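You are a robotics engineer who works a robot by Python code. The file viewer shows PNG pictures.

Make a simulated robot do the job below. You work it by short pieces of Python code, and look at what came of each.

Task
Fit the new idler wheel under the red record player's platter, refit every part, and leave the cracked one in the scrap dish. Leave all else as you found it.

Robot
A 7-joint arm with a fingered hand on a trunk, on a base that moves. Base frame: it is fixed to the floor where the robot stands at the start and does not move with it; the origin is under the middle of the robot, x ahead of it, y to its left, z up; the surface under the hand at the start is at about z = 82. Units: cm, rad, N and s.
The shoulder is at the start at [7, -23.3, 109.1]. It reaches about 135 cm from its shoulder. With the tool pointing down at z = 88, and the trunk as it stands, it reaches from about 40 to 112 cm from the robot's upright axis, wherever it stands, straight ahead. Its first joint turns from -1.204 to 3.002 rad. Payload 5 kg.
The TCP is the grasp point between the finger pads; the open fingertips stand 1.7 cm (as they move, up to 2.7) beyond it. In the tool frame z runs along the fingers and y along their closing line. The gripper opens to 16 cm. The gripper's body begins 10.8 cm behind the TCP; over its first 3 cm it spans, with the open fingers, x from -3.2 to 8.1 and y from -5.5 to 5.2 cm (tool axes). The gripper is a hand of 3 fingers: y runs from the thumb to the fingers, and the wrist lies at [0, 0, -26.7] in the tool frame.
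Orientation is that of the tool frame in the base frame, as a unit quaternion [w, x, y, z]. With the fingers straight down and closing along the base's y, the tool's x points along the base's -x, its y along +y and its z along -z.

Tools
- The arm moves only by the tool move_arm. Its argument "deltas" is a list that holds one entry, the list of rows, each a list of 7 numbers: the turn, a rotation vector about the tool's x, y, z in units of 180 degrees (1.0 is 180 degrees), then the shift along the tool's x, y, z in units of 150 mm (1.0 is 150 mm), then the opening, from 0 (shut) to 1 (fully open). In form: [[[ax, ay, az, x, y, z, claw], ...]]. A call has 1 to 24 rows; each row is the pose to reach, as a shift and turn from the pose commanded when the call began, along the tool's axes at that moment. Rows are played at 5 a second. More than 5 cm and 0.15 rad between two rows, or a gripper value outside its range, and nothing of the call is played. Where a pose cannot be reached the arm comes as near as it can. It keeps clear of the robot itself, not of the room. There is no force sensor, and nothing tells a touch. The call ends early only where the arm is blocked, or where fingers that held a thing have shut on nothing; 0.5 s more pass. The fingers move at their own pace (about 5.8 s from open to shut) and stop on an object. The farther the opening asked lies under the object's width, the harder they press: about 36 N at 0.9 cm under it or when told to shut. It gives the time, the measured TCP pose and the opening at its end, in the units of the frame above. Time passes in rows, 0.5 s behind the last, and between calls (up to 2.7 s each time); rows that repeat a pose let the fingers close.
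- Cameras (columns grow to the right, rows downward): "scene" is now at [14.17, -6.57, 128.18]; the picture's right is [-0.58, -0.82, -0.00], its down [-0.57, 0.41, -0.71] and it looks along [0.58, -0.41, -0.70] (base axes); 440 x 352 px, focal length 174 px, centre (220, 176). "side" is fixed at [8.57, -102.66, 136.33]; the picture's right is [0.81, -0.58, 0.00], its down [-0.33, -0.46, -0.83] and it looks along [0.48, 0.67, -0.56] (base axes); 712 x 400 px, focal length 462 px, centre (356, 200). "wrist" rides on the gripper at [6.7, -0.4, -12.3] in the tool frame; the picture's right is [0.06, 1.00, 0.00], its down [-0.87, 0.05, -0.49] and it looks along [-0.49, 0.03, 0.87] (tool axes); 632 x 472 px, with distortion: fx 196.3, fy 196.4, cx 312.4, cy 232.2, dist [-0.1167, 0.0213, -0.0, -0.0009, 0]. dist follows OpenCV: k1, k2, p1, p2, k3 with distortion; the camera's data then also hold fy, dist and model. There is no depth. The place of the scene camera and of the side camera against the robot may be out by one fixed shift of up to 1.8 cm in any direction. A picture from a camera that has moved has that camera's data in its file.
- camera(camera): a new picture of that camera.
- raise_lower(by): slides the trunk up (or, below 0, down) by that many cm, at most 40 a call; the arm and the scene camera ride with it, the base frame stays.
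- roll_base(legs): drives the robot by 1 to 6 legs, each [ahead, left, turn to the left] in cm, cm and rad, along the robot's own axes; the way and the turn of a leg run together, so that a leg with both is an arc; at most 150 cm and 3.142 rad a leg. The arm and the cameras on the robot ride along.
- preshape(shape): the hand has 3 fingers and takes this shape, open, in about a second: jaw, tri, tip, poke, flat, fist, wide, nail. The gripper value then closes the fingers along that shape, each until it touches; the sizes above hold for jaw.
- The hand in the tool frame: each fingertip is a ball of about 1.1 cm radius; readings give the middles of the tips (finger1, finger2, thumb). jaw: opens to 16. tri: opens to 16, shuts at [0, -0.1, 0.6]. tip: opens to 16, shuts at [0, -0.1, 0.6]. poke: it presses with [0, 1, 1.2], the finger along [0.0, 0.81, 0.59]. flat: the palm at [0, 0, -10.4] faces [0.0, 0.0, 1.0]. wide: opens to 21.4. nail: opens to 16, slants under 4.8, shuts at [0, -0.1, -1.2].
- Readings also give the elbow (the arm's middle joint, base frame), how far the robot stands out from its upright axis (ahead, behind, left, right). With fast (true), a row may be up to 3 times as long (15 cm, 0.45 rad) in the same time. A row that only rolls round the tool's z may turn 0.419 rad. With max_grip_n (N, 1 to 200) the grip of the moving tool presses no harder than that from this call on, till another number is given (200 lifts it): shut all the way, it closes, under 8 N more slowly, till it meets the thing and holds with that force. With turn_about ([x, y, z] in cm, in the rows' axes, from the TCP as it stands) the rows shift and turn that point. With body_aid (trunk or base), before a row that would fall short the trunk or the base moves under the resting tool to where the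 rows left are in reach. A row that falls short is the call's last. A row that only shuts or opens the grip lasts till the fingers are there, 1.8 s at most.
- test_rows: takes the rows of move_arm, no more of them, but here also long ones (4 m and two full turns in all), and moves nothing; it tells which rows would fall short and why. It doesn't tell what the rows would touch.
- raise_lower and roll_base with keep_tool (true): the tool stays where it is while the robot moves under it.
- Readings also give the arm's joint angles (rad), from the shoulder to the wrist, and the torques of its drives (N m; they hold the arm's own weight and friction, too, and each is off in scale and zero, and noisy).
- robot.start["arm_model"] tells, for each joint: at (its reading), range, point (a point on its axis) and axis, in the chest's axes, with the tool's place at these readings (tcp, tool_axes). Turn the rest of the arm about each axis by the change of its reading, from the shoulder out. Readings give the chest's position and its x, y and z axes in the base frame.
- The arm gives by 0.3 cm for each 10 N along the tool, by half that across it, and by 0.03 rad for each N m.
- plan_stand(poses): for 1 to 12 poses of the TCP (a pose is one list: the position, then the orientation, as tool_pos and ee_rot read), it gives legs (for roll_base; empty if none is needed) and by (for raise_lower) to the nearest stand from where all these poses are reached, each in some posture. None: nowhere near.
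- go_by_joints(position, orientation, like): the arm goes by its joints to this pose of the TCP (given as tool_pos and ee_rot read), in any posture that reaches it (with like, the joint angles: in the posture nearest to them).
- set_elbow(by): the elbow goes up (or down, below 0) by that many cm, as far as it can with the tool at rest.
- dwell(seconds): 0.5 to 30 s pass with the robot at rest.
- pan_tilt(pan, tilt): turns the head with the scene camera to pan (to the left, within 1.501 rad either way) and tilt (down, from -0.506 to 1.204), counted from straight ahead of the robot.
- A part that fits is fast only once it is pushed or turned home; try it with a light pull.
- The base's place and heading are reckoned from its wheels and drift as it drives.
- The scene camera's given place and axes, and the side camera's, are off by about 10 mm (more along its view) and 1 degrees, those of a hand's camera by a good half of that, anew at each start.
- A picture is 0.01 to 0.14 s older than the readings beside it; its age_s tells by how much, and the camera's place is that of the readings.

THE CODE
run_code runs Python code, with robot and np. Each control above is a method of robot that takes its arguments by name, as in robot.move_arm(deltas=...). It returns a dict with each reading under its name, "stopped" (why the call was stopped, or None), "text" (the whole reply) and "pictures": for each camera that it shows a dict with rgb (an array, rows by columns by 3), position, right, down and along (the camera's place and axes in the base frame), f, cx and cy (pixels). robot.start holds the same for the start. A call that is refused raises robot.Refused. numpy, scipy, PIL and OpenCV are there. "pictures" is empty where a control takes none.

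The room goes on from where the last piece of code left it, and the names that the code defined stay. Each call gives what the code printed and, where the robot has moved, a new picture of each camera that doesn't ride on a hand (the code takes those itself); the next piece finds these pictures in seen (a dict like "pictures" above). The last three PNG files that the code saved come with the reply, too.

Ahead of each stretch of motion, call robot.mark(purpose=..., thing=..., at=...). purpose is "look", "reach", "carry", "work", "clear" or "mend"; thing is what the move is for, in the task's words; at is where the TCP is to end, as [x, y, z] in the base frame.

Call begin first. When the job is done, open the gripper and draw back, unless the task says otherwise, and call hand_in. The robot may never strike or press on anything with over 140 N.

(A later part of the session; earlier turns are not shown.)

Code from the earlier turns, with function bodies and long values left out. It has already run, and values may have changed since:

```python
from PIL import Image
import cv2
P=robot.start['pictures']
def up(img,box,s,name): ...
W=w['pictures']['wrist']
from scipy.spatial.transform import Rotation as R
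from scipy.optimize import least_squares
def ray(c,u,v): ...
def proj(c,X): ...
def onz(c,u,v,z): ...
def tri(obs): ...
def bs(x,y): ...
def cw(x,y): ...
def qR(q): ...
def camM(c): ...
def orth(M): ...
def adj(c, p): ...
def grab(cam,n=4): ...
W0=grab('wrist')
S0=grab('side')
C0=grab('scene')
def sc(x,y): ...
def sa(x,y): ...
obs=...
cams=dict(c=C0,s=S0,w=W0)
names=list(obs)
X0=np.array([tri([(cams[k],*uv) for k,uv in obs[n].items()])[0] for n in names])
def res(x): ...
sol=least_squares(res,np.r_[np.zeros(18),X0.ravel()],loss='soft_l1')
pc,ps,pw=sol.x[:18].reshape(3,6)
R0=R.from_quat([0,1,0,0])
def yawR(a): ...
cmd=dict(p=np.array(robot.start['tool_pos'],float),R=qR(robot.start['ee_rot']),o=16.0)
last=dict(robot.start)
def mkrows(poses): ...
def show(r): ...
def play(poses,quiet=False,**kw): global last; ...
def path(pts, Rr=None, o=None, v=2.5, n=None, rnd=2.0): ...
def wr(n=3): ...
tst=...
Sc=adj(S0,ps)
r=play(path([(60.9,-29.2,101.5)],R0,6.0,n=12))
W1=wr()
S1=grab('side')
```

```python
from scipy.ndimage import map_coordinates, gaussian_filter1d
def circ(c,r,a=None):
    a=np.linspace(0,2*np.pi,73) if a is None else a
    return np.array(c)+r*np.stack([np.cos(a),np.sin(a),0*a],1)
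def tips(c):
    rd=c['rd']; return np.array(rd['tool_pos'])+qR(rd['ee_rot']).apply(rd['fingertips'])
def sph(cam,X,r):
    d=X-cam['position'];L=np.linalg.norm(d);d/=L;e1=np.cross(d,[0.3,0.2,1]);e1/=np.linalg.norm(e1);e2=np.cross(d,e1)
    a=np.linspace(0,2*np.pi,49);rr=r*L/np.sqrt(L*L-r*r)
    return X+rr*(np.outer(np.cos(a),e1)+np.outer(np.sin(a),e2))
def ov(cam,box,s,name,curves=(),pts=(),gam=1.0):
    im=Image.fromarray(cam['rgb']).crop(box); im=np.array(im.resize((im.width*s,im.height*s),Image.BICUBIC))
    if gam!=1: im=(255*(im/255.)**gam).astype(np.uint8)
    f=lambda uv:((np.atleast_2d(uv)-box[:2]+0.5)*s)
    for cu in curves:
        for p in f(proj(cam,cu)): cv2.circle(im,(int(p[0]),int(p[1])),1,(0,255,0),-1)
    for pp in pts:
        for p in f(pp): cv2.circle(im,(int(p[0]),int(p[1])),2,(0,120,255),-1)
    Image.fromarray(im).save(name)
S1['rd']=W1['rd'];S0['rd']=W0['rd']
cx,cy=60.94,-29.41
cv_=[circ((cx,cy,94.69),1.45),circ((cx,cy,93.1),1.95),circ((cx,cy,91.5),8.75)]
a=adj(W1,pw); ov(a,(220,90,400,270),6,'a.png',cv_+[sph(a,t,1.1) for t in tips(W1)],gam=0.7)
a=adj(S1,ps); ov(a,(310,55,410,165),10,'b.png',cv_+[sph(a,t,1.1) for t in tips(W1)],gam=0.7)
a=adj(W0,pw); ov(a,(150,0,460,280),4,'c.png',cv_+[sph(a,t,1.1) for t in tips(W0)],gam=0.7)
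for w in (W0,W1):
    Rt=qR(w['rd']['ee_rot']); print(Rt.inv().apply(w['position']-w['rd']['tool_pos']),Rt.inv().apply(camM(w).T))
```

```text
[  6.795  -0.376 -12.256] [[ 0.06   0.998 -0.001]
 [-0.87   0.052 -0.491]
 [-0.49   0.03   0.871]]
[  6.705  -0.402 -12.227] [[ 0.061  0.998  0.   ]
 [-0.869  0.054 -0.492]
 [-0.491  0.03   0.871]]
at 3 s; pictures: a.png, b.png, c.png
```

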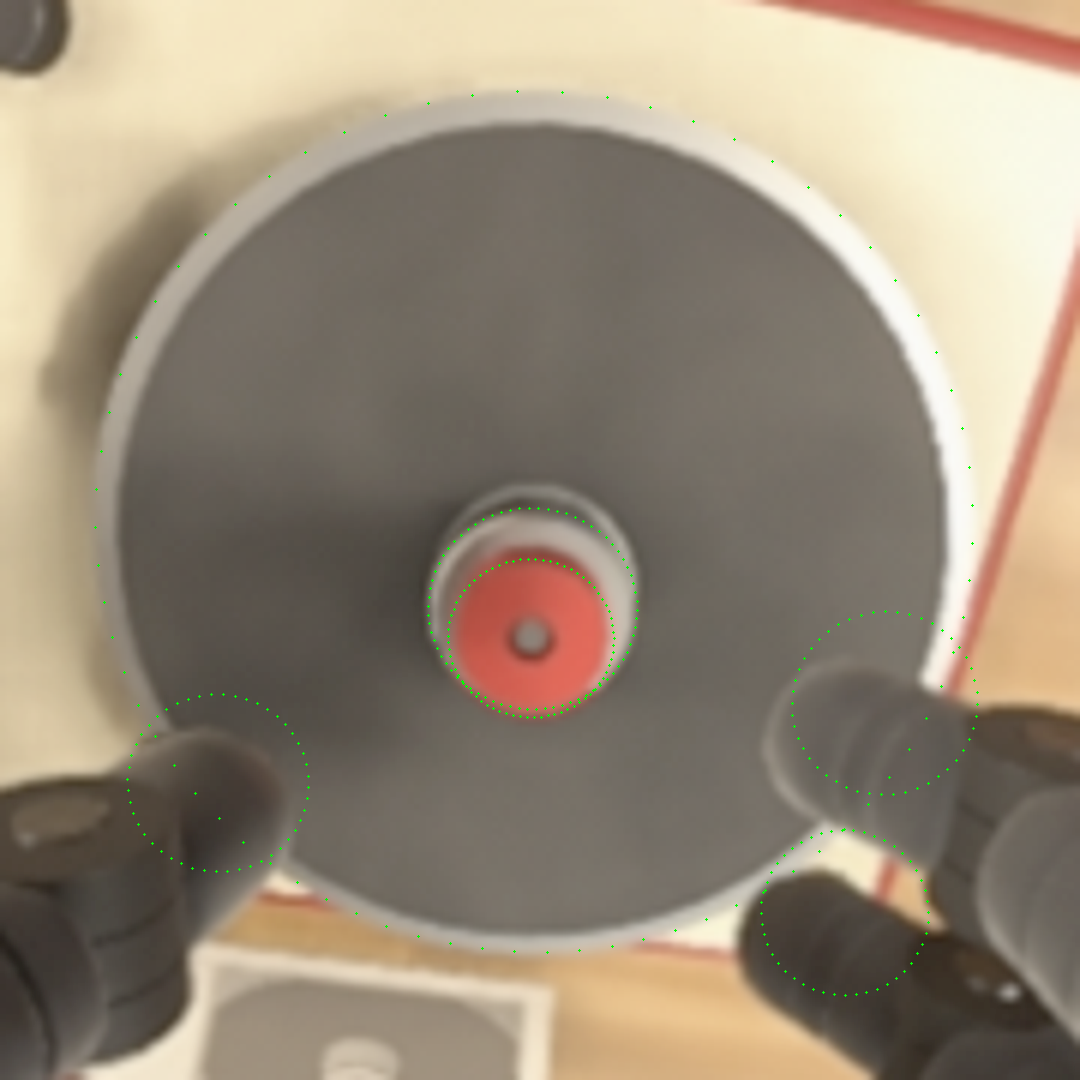

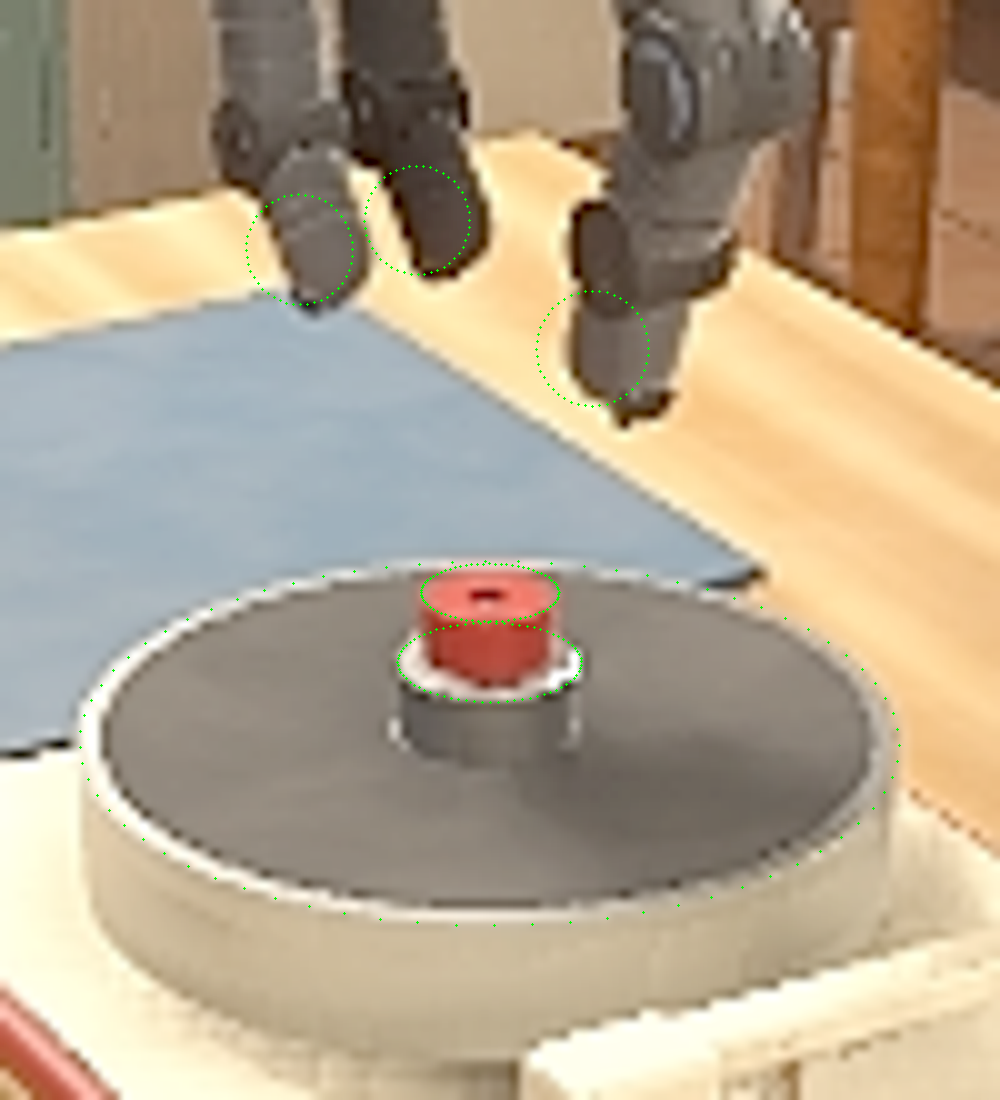

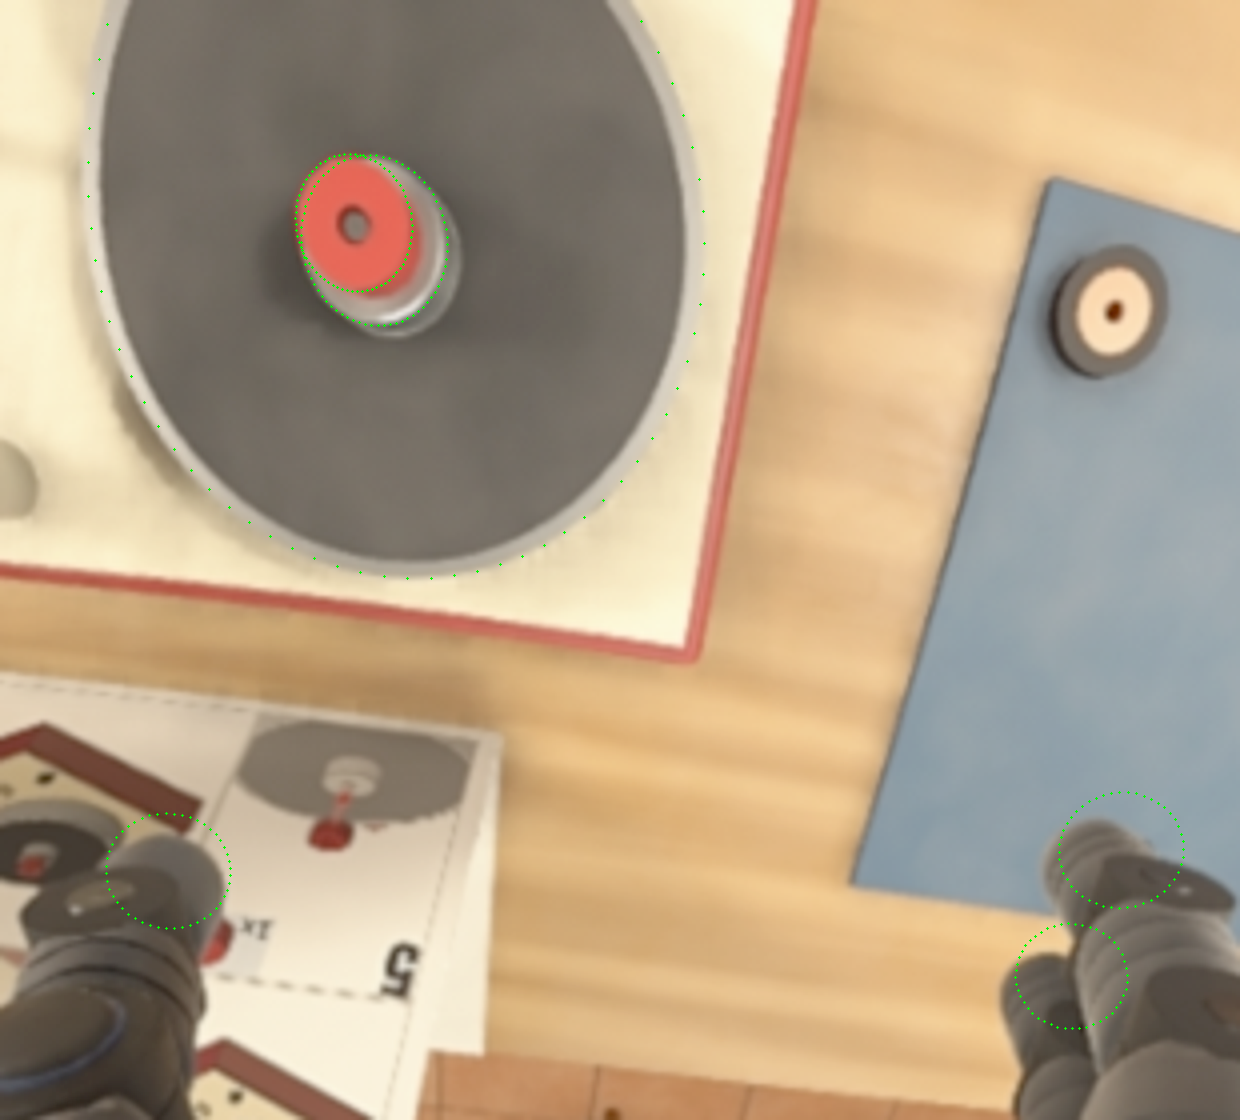

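```python
def bx(box,s): return lambda x,y:(box[0]+x/s-0.5,box[1]+y/s-0.5)
gray=lambda im: im.astype(float)@[0.3,0.59,0.11]
redn=lambda im: im[...,0].astype(float)-im[...,1]
def edges(cam,c,r,ch,sign,w=3,angs=None,thr=4):
    # sign +1: ch rises outward
    a=np.radians(np.arange(0,360,6) if angs is None else np.array(angs,float))
    p=proj(cam,circ(c,r,a)); t=proj(cam,circ(c,r,a+0.01))-p; t/=np.linalg.norm(t,axis=1)[:,None]
    n=np.stack([t[:,1],-t[:,0]],1); out=proj(cam,circ(c,r*1.02,a))-p; n*=np.sign((n*out).sum(1))[:,None]
    I=ch(cam['rgb']); s=np.arange(-w-1,w+1.01,0.1); E=[]
    for pi,ni in zip(p,n):
        q=pi+s[:,None]*ni
        if q.min()<1 or q[:,0].max()>I.shape[1]-2 or q[:,1].max()>I.shape[0]-2: continue
        g=gaussian_filter1d(map_coordinates(I,[q[:,1],q[:,0]],order=1),5,order=1,mode='nearest')*10*sign
        k=np.argmax(g[10:-10])+10
        if g[k]>thr and 10<k<len(s)-11: E.append(q[k])
    return np.array(E).reshape(-1,2)
def rays(c,uv):
    uv=np.atleast_2d(np.array(uv,float))
    if 'dist' in c:
        K=np.array([[c['f'],0,c['cx']],[0,c['fy'],c['cy']],[0,0,1]])
        p=cv2.undistortPointsIter(uv[:,None,:].copy(),K,np.array(c['dist'],float),None,None,(3,100,1e-10))[:,0]
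    else: p=(uv-[c['cx'],c['cy']])/c['f']
    d=p[:,:1]*c['right']+p[:,1:]*c['down']+c['along']; return d/np.linalg.norm(d,axis=1)[:,None]
def cres(cam,E,c,r):
    d=rays(cam,E); X=cam['position']+d*((c[2]-cam['position'][2])/d[:,2])[:,None]
    a=np.arctan2(X[:,1]-c[1],X[:,0]-c[0]); p=proj(cam,circ(c,r,a)); t=proj(cam,circ(c,r,a+0.001))-p; t/=np.linalg.norm(t,axis=1)[:,None]
    return (E-p)[:,0]*t[:,1]-(E-p)[:,1]*t[:,0]
IM=dict(c=C0,s=S0,w=W0,w1=W1,s1=S1)
for n,uv in dict(mat1=(895,286),mat2=(1130,347),mat3=(958,577),wheel=(920.5,345),red=(617,392.5),pFL=(815,210),pFR=(332,133),bBR=(223,456)).items(): obs[n]['w1']=cw(*uv)
f1=bx((220,90),6);f0=bx((150,0),4);g1=bx((310,55),10);g0=bx((340,0),12)
obs['red']['w1']=f1(531,638); obs['red']['w']=f0(354,224); obs['red']['s']=g1(487,595); obs['wheel']['w']=f0(1114,311)
tipobs={'w1':[f1(855,750),f1(822,946),f1(196,817)],'w':[f0(1103,875),f0(1056,1003),f0(162,893)],'s1':[g1(322,258),g1(443,226),g1(626,364)],'s':[g0(212,452),g0(340,425),g0(897,675)]}
PP=dict(c=pc,s=ps,w=pw)
E={k:edges(adj(IM[k],PP[k[0]]),(cx,cy,91.55),8.25,gray,1,w=2.5,thr=12) for k in ['w','w1','s','c']}
print({k:len(v) for k,v in E.items()})
def res(x):
    pp=dict(zip('csw',x[:18].reshape(3,6))); cc={k:adj(IM[k],pp[k[0]]) for k in IM}
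    X=x[22:].reshape(-1,3); r=[]
    for i,n in enumerate(names):
        for k,uv in obs[n].items(): r+=list((proj(cc[k],X[i])[0]-uv)/(0.2 if n in('red','wheel') else 0.5))
    for i,s in enumerate([1.3,1.3,0.5]):
        r+=list(x[6*i:6*i+3]/s)+list(x[6*i+3:6*i+6]/(0.015 if i<2 else 0.008))
    r+=list((X[:4,2]-X[:4,2].mean())/0.02)+list((X[6:10,2]-X[6:10,2].mean())/0.03)
    for k in E: r+=list(cres(cc[k],E[k],x[18:21],x[21])/0.6)
    for k in tipobs: r+=list(((proj(cc[k],tips(IM[k]))-tipobs[k])/(1.2 if k[0]=='w' else 0.6)).ravel())
    return np.array(r)
sol2=least_squares(res,np.r_[sol.x[:18],cx,cy,91.55,8.25,sol.x[18:]],loss='soft_l1')
x=sol2.x;print(sol2.cost,x[:18].reshape(3,6),x[18:22])
for n,X in zip(names,x[22:].reshape(-1,3)): print(n,X)
print(res(x)[-24:])
PP=dict(zip('csw',x[:18].reshape(3,6)))
LM=dict(zip(names,x[22:].reshape(-1,3)))
cx,cy,zc=LM['red']
cv_=[circ((cx,cy,zc),1.42),circ((cx,cy,zc-1.6),1.42),circ((cx,cy,zc-1.6),1.9),circ((cx,cy,x[20]),1.9),circ(x[18:21],x[21]),circ((cx,cy,x[20]-3.2),8.7)]
a=adj(W1,PP['w']); ov(a,(220,90,400,270),6,'a.png',cv_+[sph(a,t,1.1) for t in tips(W1)],gam=0.7)
a=adj(S1,PP['s']); ov(a,(310,55,410,165),10,'b.png',cv_+[sph(a,t,1.1) for t in tips(W1)],gam=0.7)
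```

```text
{'w': 44, 'w1': 51, 's': 60, 'c': 58}
56.667248549757105 [[ 1.01  -0.103  1.051 -0.009 -0.004 -0.005]
 [-0.663  1.068  0.798 -0.009 -0.003  0.001]
 [ 0.288 -0.272 -0.57  -0.009  0.002  0.001]] [ 60.428 -29.147  91.63    8.253]
mat1 [54.001 -7.436 82.475]
mat2 [56.257 18.191 82.481]
mat3 [85.651 15.454 82.475]
mat4 [ 83.45  -10.258  82.474]
wheel [58.149 -4.478 83.806]
red [ 60.418 -29.128  94.662]
pFL [ 50.256 -17.953  88.061]
pFR [ 47.742 -46.229  88.063]
pBL [ 71.35  -19.875  88.063]
pBR [ 68.818 -48.193  88.064]
bBR [ 73.052 -69.512  82.611]
bTR [ 88.46  -70.448 108.325]
bTL [ 91.61  -28.992 108.471]
[ 0.062 -1.129 -0.494 -0.353  1.084  0.401 -1.033 -0.207 -1.149 -1.6
  0.388  0.484  0.276 -1.255 -0.298 -0.839 -1.248 -2.733  0.945  0.041
 -0.057  1.283  0.038 -1.06 ]
at 3 s; pictures: a.png, b.png
```

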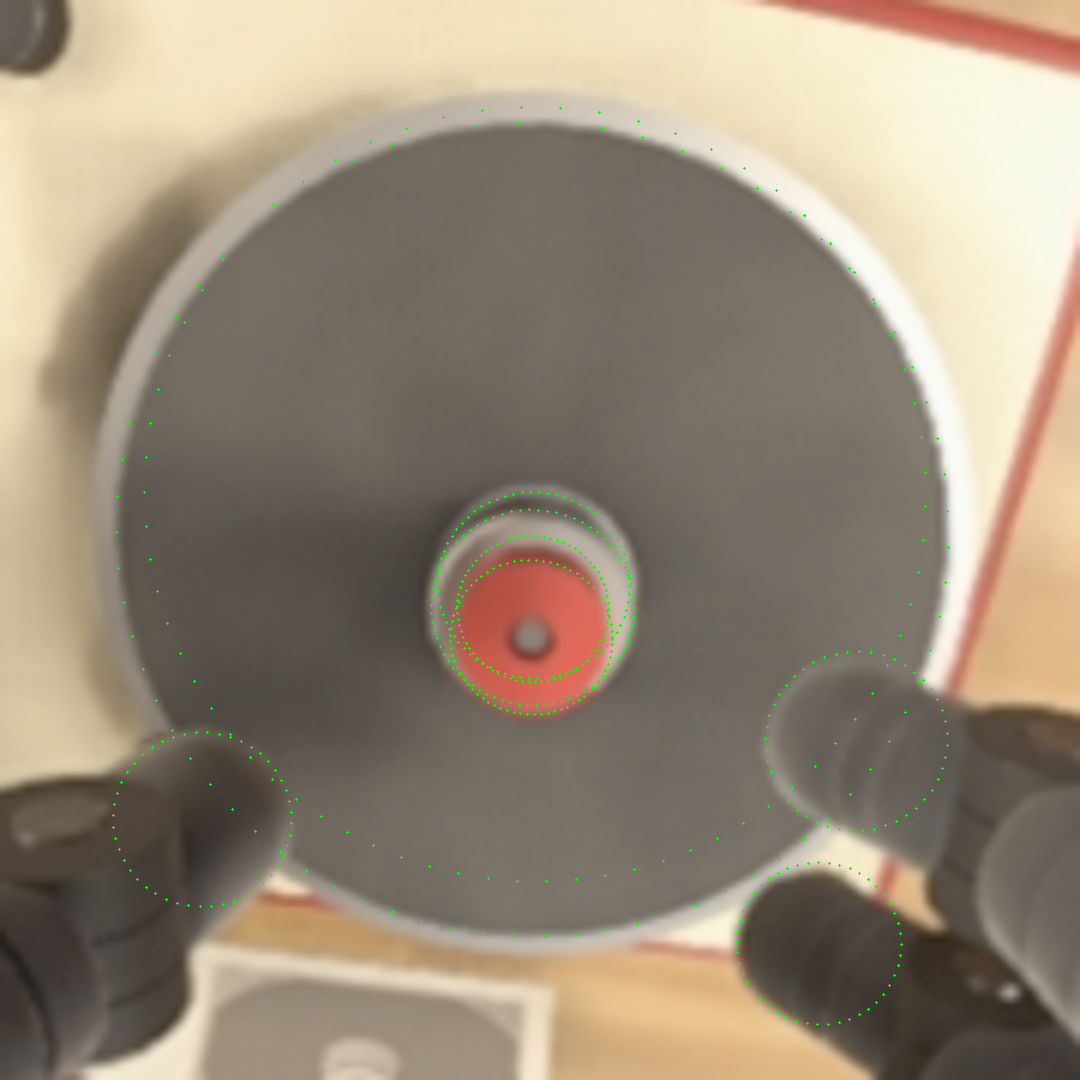

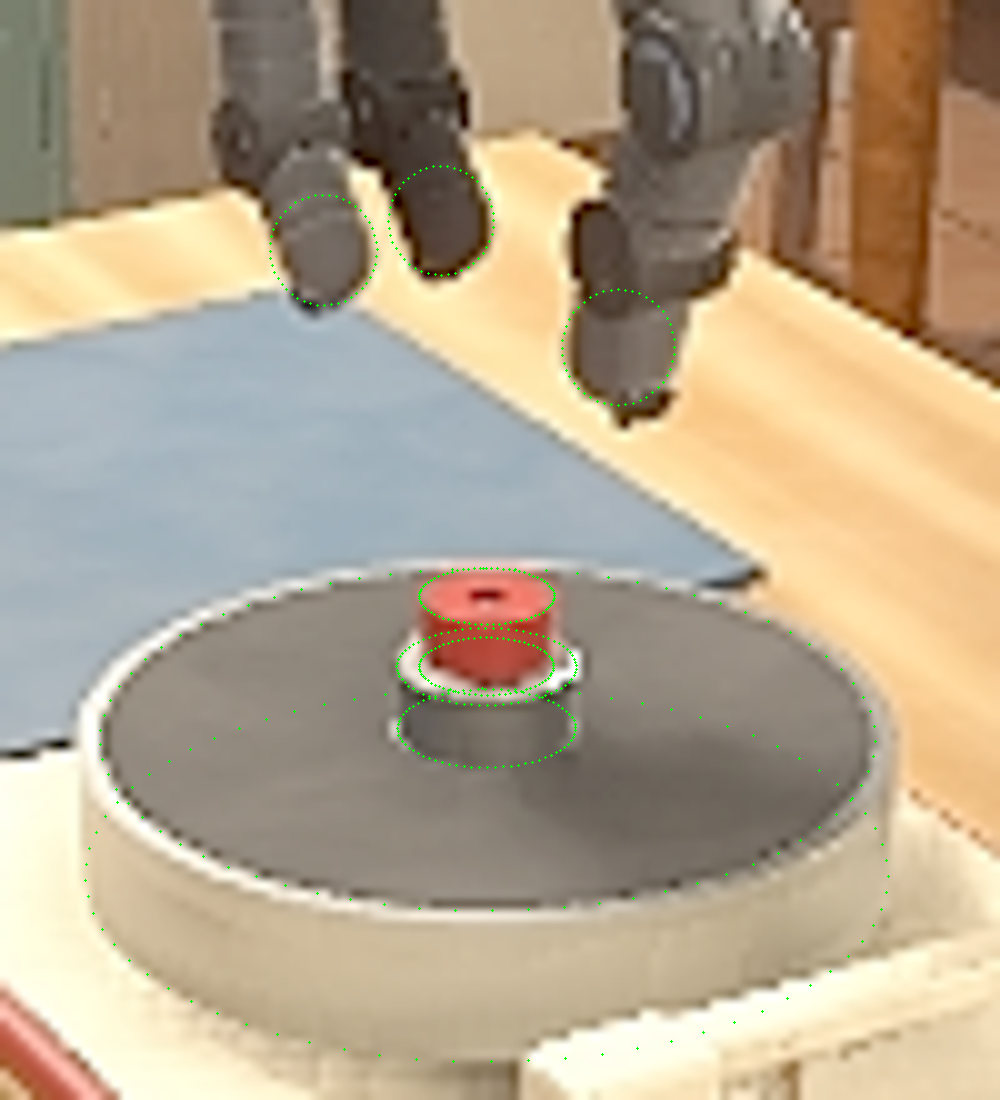

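```python
SP=np.array([60.42,-29.14])
def off(): return np.array(last['tool_pos'])-cmd['p']
def M(p): return np.array(p,float)-off()
def Wc(c): return adj(c,PP['w'])
def Sd(c): return adj(c,PP['s'])
def sd(n=3):
    c=grab('side',n); c['rd']={k:v for k,v in last.items() if k!='pictures'}; return c
def around(cam,X,hw,hh=None):
    u,v=proj(cam,X)[0]; hh=hh or hw; return (int(u-hw),int(v-hh),int(u-hw)+2*hw,int(v-hh)+2*hh)
r=play(path([M((SP[0],SP[1]-0.17,94.75))],R0,4.2,n=7))
W2=wr();S2=sd()
cv_=[circ((*SP,94.66),1.42),circ((*SP,91.63),8.25)]
a=Wc(W2); ov(a,(220,130,400,310),6,'a.png',cv_+[sph(a,t,1.1) for t in tips(W2)],gam=0.7)
a=Sd(S2); ov(a,(320,85,400,155),12,'b.png',cv_+[sph(a,t,1.1) for t in tips(W2)],gam=0.7)
print(off())
```

```text
{'stopped': None, 'time': 5.4, 'tool_pos': [60.41, -29.46, 94.66], 'ee_rot': [-0.001, -0.001, 1.0, 0.001], 'opening': 4.23, 'fingertips': [[1.46, 3.13, 0.57], [-1.5, 3.07, 0.59], [-0.05, -3.31, 0.42]], 'joint angles': [2.496, 0.813, -2.281, 2.192, -1.25, 0.492, 1.237], 'joint torques': [33.84, -15.93, 16.39, -7.9, 0.21, -0.05, 0.17], 'chest position': [0.45, -0.56, 109.0]}
[-0.23  0.03  0.18]
at 5 s; pictures: scene, side, a.png, b.png
```

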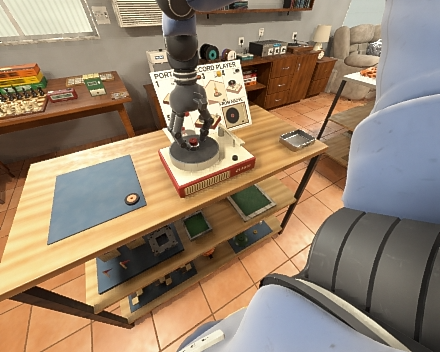

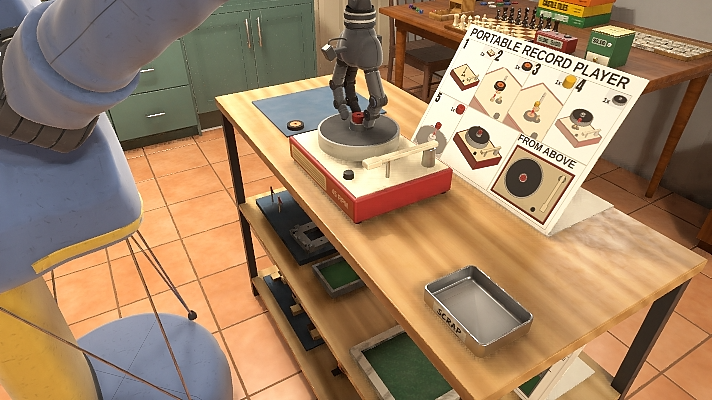

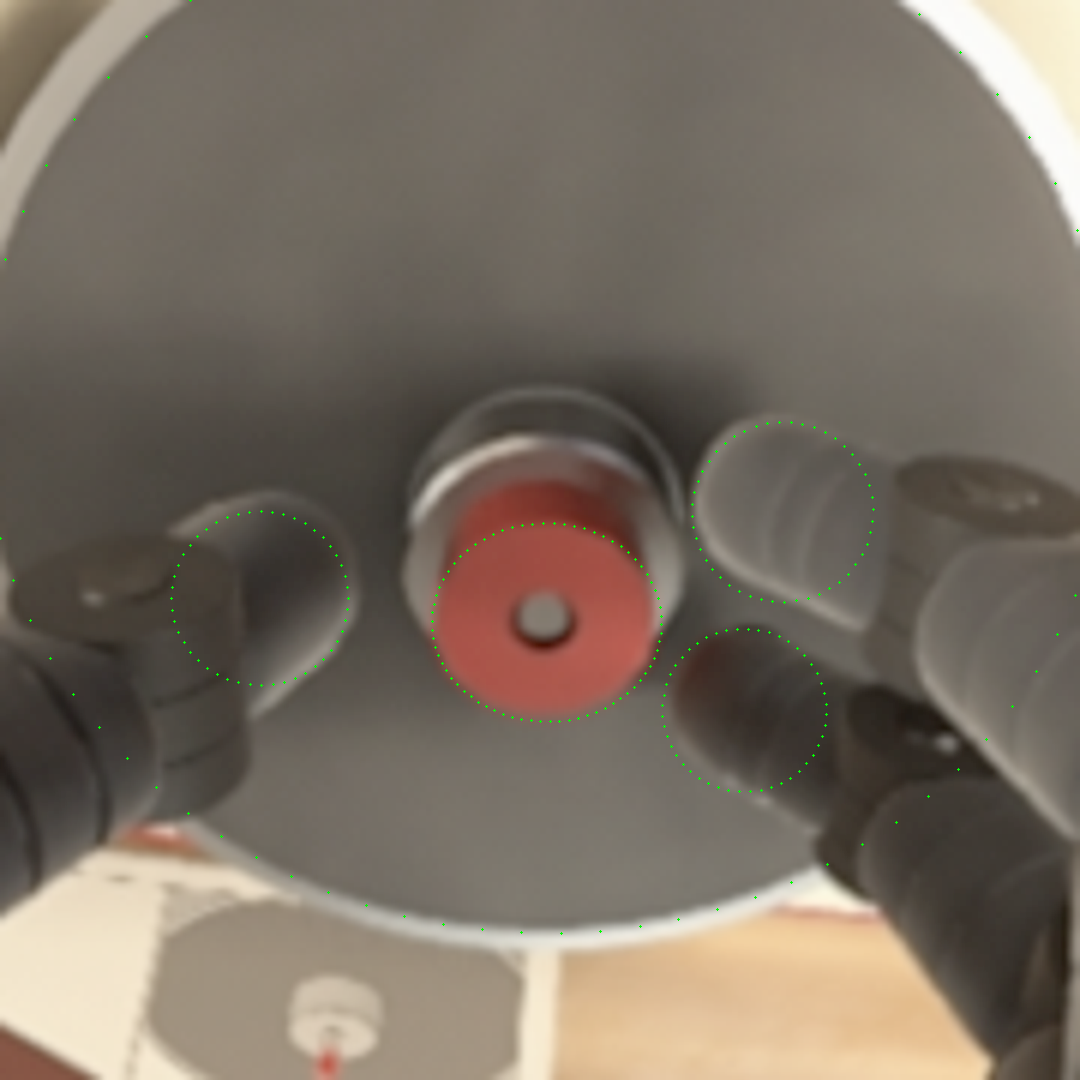

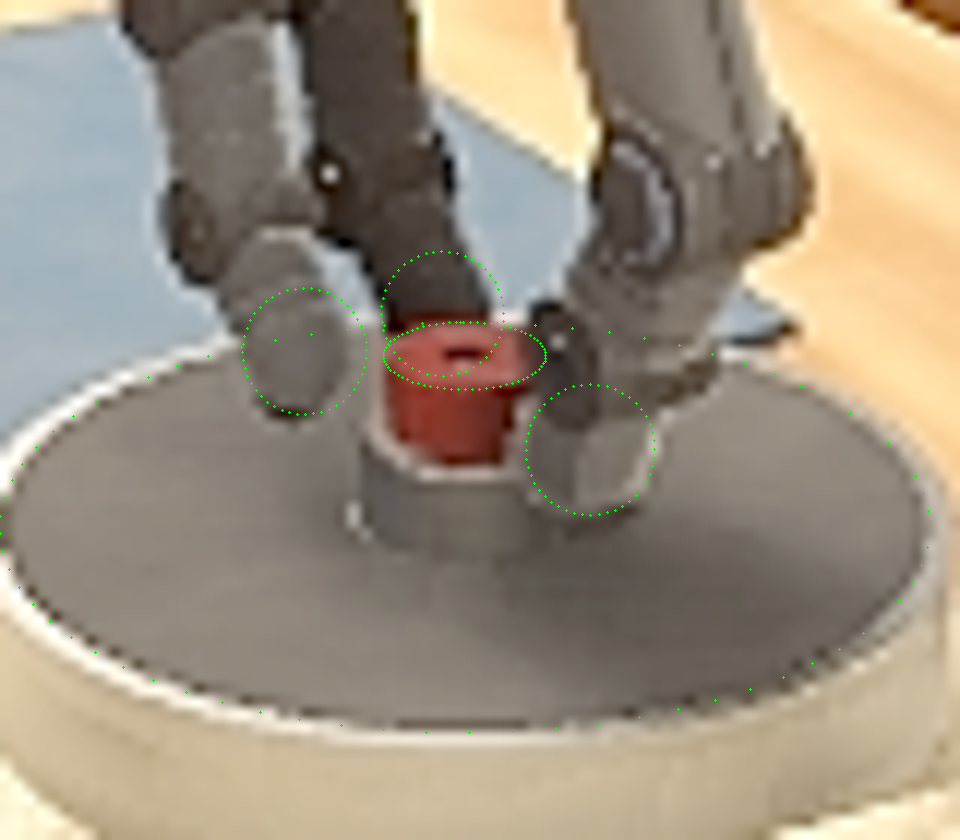

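```python
def hold(o,n=1,d=(0,0,0)): return [(cmd['p']+np.array(d),cmd['R'],o)]*n
r=play(hold(3.4,1,(0,0.08,0.08))+hold(0,2,(0,0.08,0.08)),max_grip_n=25)
W3=wr();S3=sd()
def both(w,s,cv_=(),gam=0.7,hw=90):
    a=Wc(w); ov(a,(310-hw,220-hw,310+hw,220+hw),540//hw,'a.png',list(cv_)+[sph(a,t,1.1) for t in tips(w)],gam=gam)
    a=Sd(s); ov(a,around(a,np.array(w['rd']['tool_pos'])-[0,0,2],45,38),11,'b.png',list(cv_)+[sph(a,t,1.1) for t in tips(w)],gam=gam)
both(W3,S3,cv_); print(off())
```

```text
{'stopped': None, 'time': 7.6, 'tool_pos': [60.29, -29.17, 94.72], 'ee_rot': [-0.001, -0.001, 1.0, 0.007], 'opening': 1.86, 'fingertips': [[1.51, 1.71, 0.64], [-1.55, 1.78, 0.61], [-0.02, -2.19, 0.42]], 'joint angles': [2.496, 0.819, -2.278, 2.19, -1.244, 0.496, 1.234], 'joint torques': [33.29, -16.04, 14.01, -8.51, -0.91, -0.28, 0.11], 'chest position': [0.44, -0.52, 109.0]}
[-0.35  0.24  0.16]
at 8 s; pictures: scene, side, a.png, b.png
```

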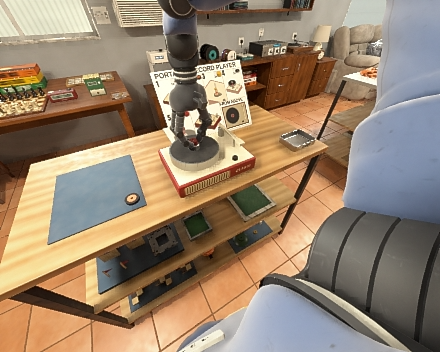

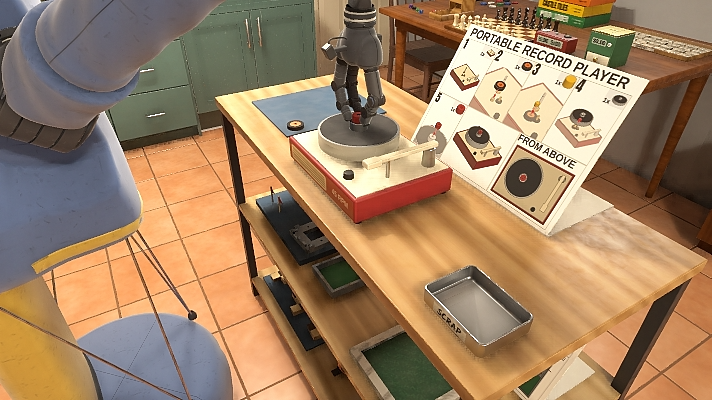

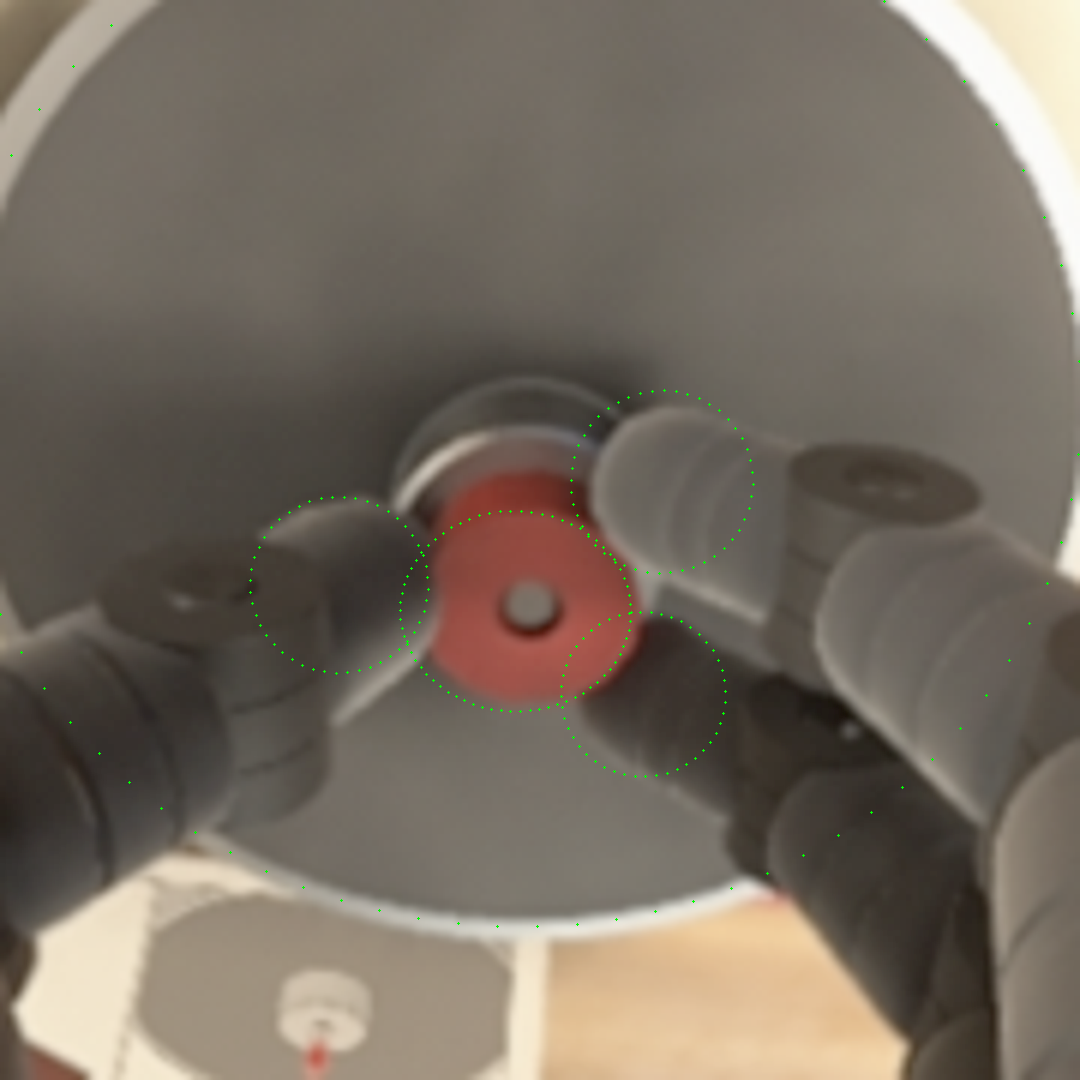

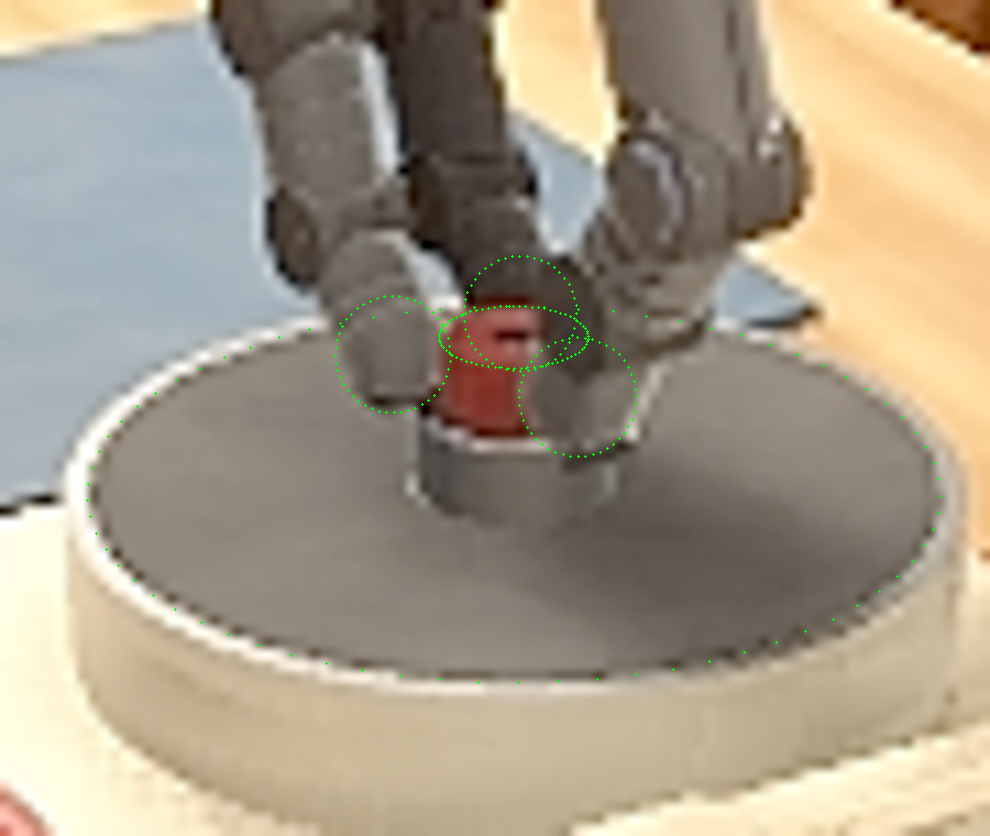

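```python
def rel(w):
    Rt=qR(w['rd']['ee_rot']); print(Rt.inv().apply(w['position']-w['rd']['tool_pos']),Rt.inv().apply(camM(w).T).ravel())
for w in (W2,W3): rel(w)
robot.mark(purpose='work',thing='red cap: pull it off the spindle',at=[60.3,-29.2,97.7])
pRed=cmd['p']+[-0.08,0.15,0]
r=play([(pRed+[0,0,dz],R0,0) for dz in (0.15,0.4,0.7,1.0,1.4,1.9,2.5,3.0)])
W4=wr();S4=sd(); both(W4,S4,cv_); print(off()); rel(W4)
a=Wc(W4); ov(a,(0,0,632,472),2,'c.png',pts=[proj(a,np.array(list(LM.values())))])
```

```text
[  6.845  -0.262 -12.177] [ 0.06   0.998  0.002 -0.869  0.053 -0.492 -0.492  0.028  0.87 ]
[  6.585  -0.187 -12.161] [ 0.061  0.998  0.    -0.87   0.053 -0.491 -0.49   0.03   0.871]
{'stopped': 'stopped in row 8: the held thing left the tool; the commanded pose is now the measured one', 'time': 9.5, 'tool_pos': [60.4, -29.11, 97.66], 'ee_rot': [-0.001, 0.0, 1.0, 0.002], 'opening': 0.01, 'fingertips': [[1.54, 0.68, 0.73], [-1.51, 0.8, 0.58], [-0.02, -1.21, 0.5]], 'joint angles': [2.525, 0.806, -2.257, 2.171, -1.283, 0.541, 1.22], 'joint torques': [34.46, -16.04, 14.14, -8.68, 0.3, -0.11, 0.2], 'chest position': [0.43, -0.53, 109.0]}
STOPPED time: 9.5
tool_pos: [60.4, -29.11, 97.66]
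ee_rot: [-0.001, 0.0, 1.0, 0.002]
opening: 0.01
shape: jaw
fingertips: [[1.54, 0.68, 0.73], [-1.51, 0.8, 0.58], [-0.02, -1.21, 0.5]]
joint angles: [2.525, 0.806, -2.257, 2.171, -1.283, 0.541, 1.22]
joint torques: [34.46, -16.04, 14.14, -8.68, 0.3, -0.11, 0.2]
elbow: [32.71, -61.91, 141.07]
joints allow a turn about the tool's z of: [1.745, -4.189]
trunk travel left (down, up): [-48.1, 45.9]
robot x, y, heading: [-0.19, 0.31, 0.005]
stands out: [66.6, 28.0, 28.0, 72.1]
chest position: [0.43, -0.53, 109.0]
chest axes: [[1.0, 0.0, -0.0032], [0.0, 1.0, 0.0042], [0.0032, -0.0042, 1.0]]
head pan, tilt: [-0.616, 0.771]
stopped in row 8: the held thing left the tool; the commanded pose is now the measured one
[-0.16  0.15  0.1 ]
[  6.795  -0.241 -12.247] [ 0.061  0.998  0.001 -0.869  0.054 -0.492 -0.491  0.029  0.87 ]
at 10 s; pictures: scene, side, a.png, b.png, c.png
```

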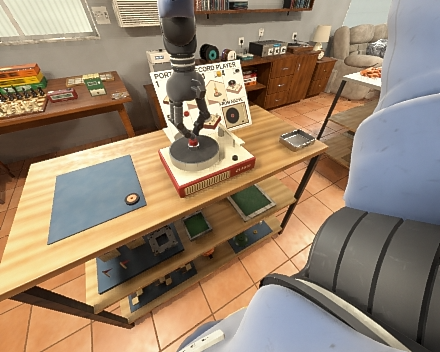

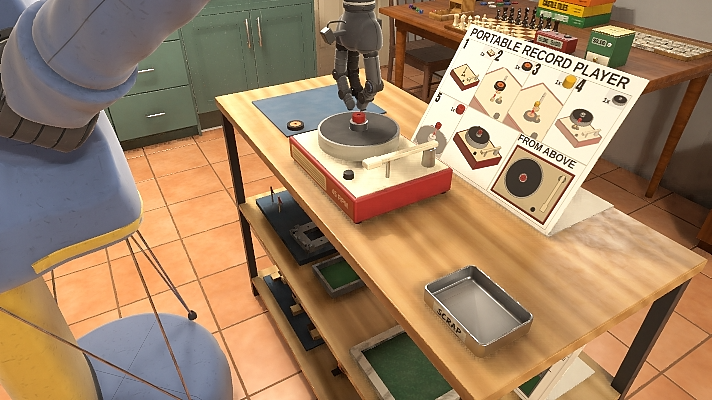

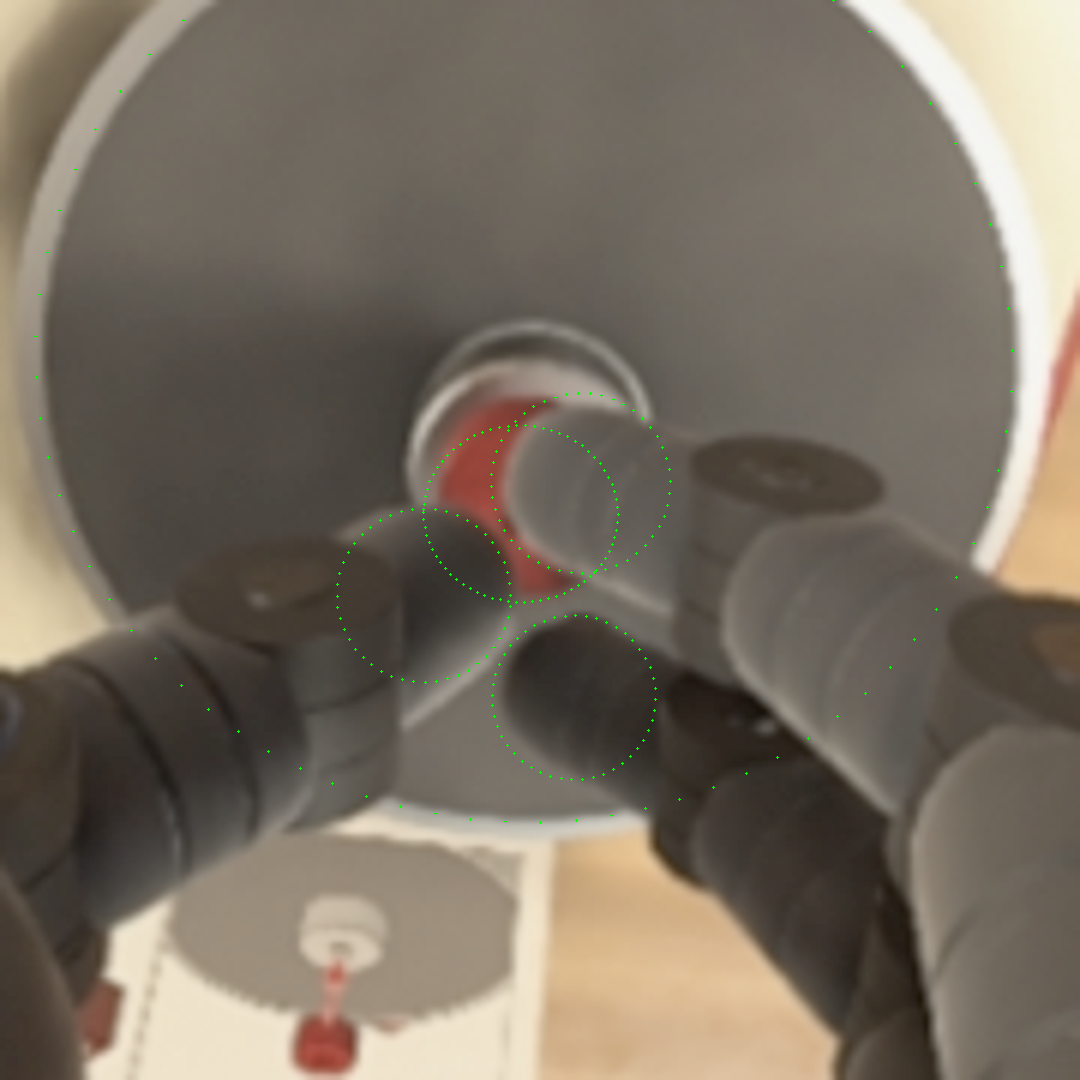

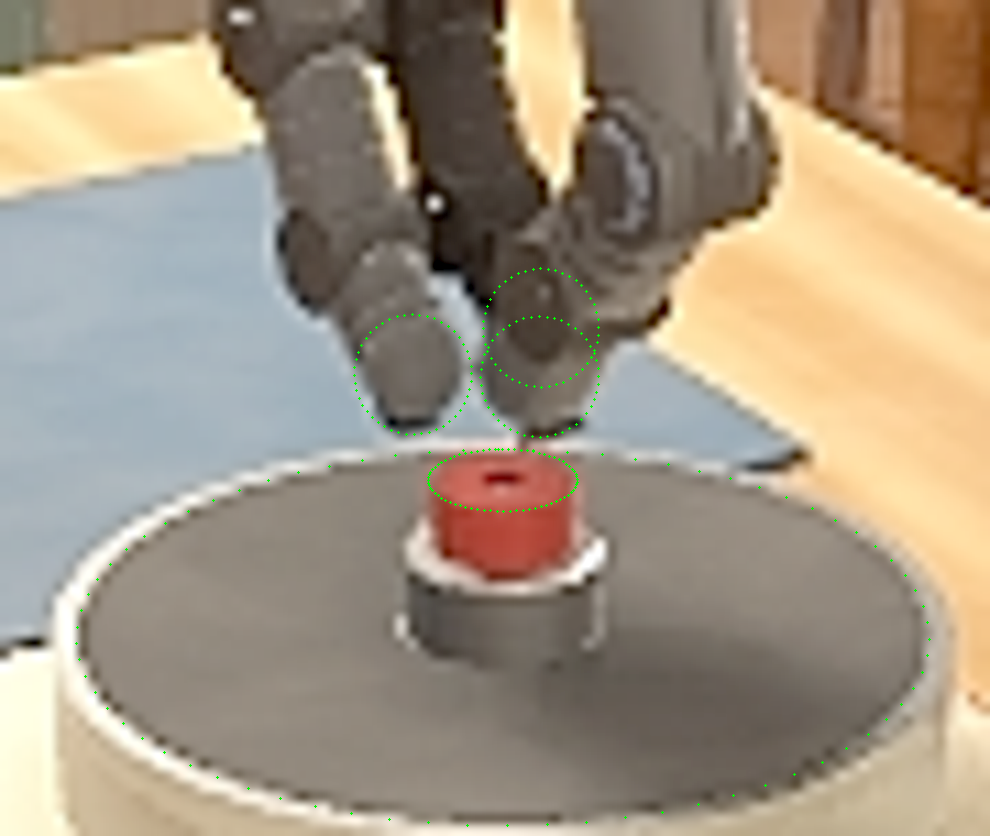

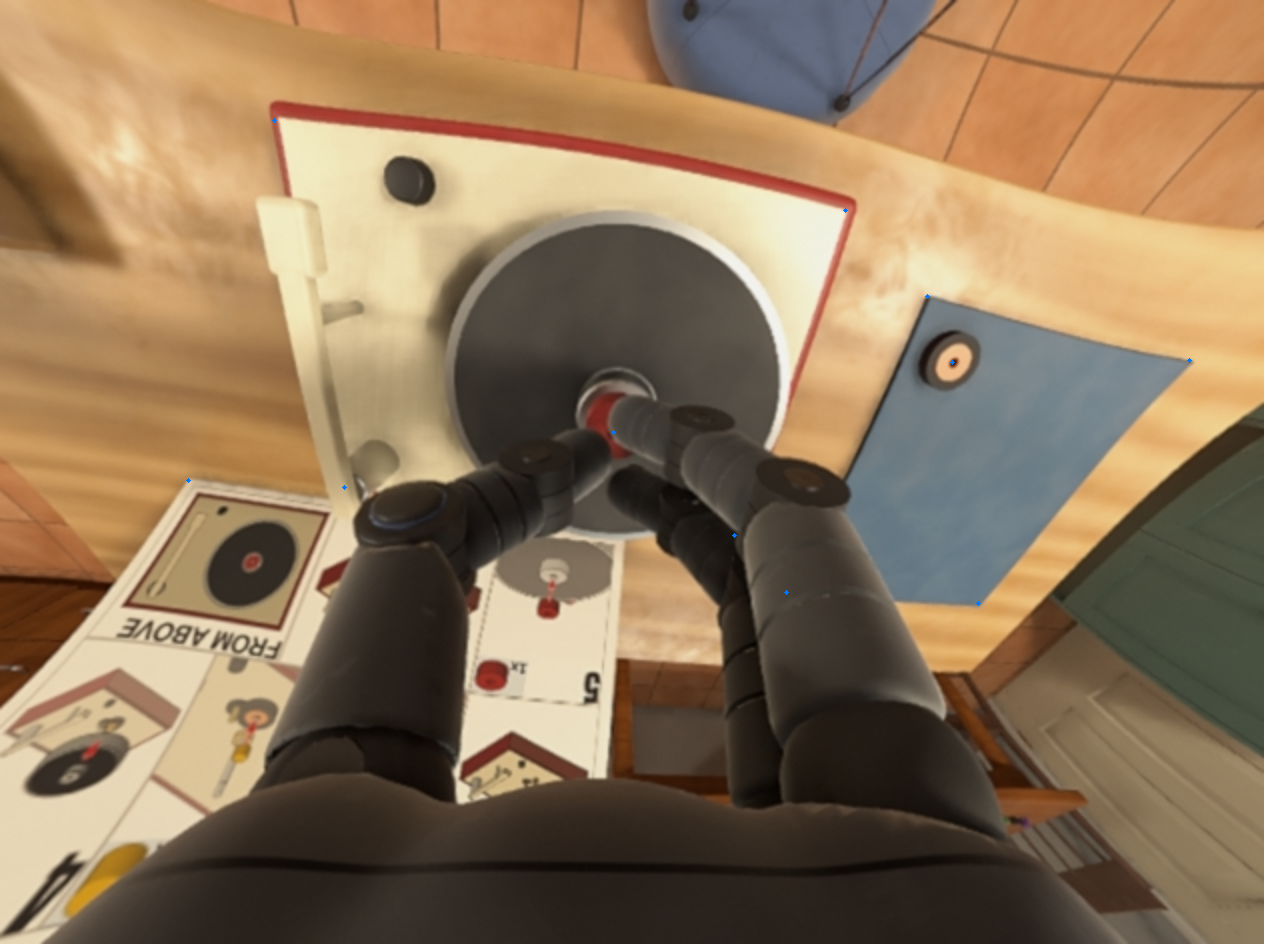

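```python
cmd['p']=np.array(last['tool_pos'],float);cmd['R']=qR(last['ee_rot'])
TL,TR,BR=LM['bTL'],LM['bTR'],LM['bBR']
def rect(cam,u0,u1,v0,v1,wpx,hpx):
    U,V=np.meshgrid(np.linspace(u0,u1,wpx),np.linspace(v0,v1,hpx))
    X=TL+U[...,None]*(TR-TL)+V[...,None]*(BR-TR)
    m=proj(cam,X.reshape(-1,3)).reshape(hpx,wpx,2).astype(np.float32)
    return cv2.remap(cam['rgb'],m[...,0],m[...,1],cv2.INTER_CUBIC)
Image.fromarray(rect(Sd(S0),-0.02,1.02,-0.02,1.02,1400,1000)).save('a.png')
Image.fromarray(np.hstack([rect(Wc(w),-0.02,0.3,0.5,1.02,560,650) for w in (W4,W2)])).save('b.png')
Image.fromarray(np.hstack([np.array(Image.fromarray(w['rgb']).crop((280,190,340,260)).resize((660,770),Image.BICUBIC)) for w in (W2,W3)])).save('c.png')
d=np.abs(gray(S4['rgb'])/gray(S4['rgb']).mean()-gray(S0['rgb'])/gray(S0['rgb']).mean())
print(cv2.phaseCorrelate(gray(S0['rgb'])[160:230,320:460],gray(S4['rgb'])[160:230,320:460]))
```

```text
((-0.0027684046573170917, 0.01882261052082157), 0.9341886739986575)
at 10 s; pictures: a.png, b.png, c.png
```

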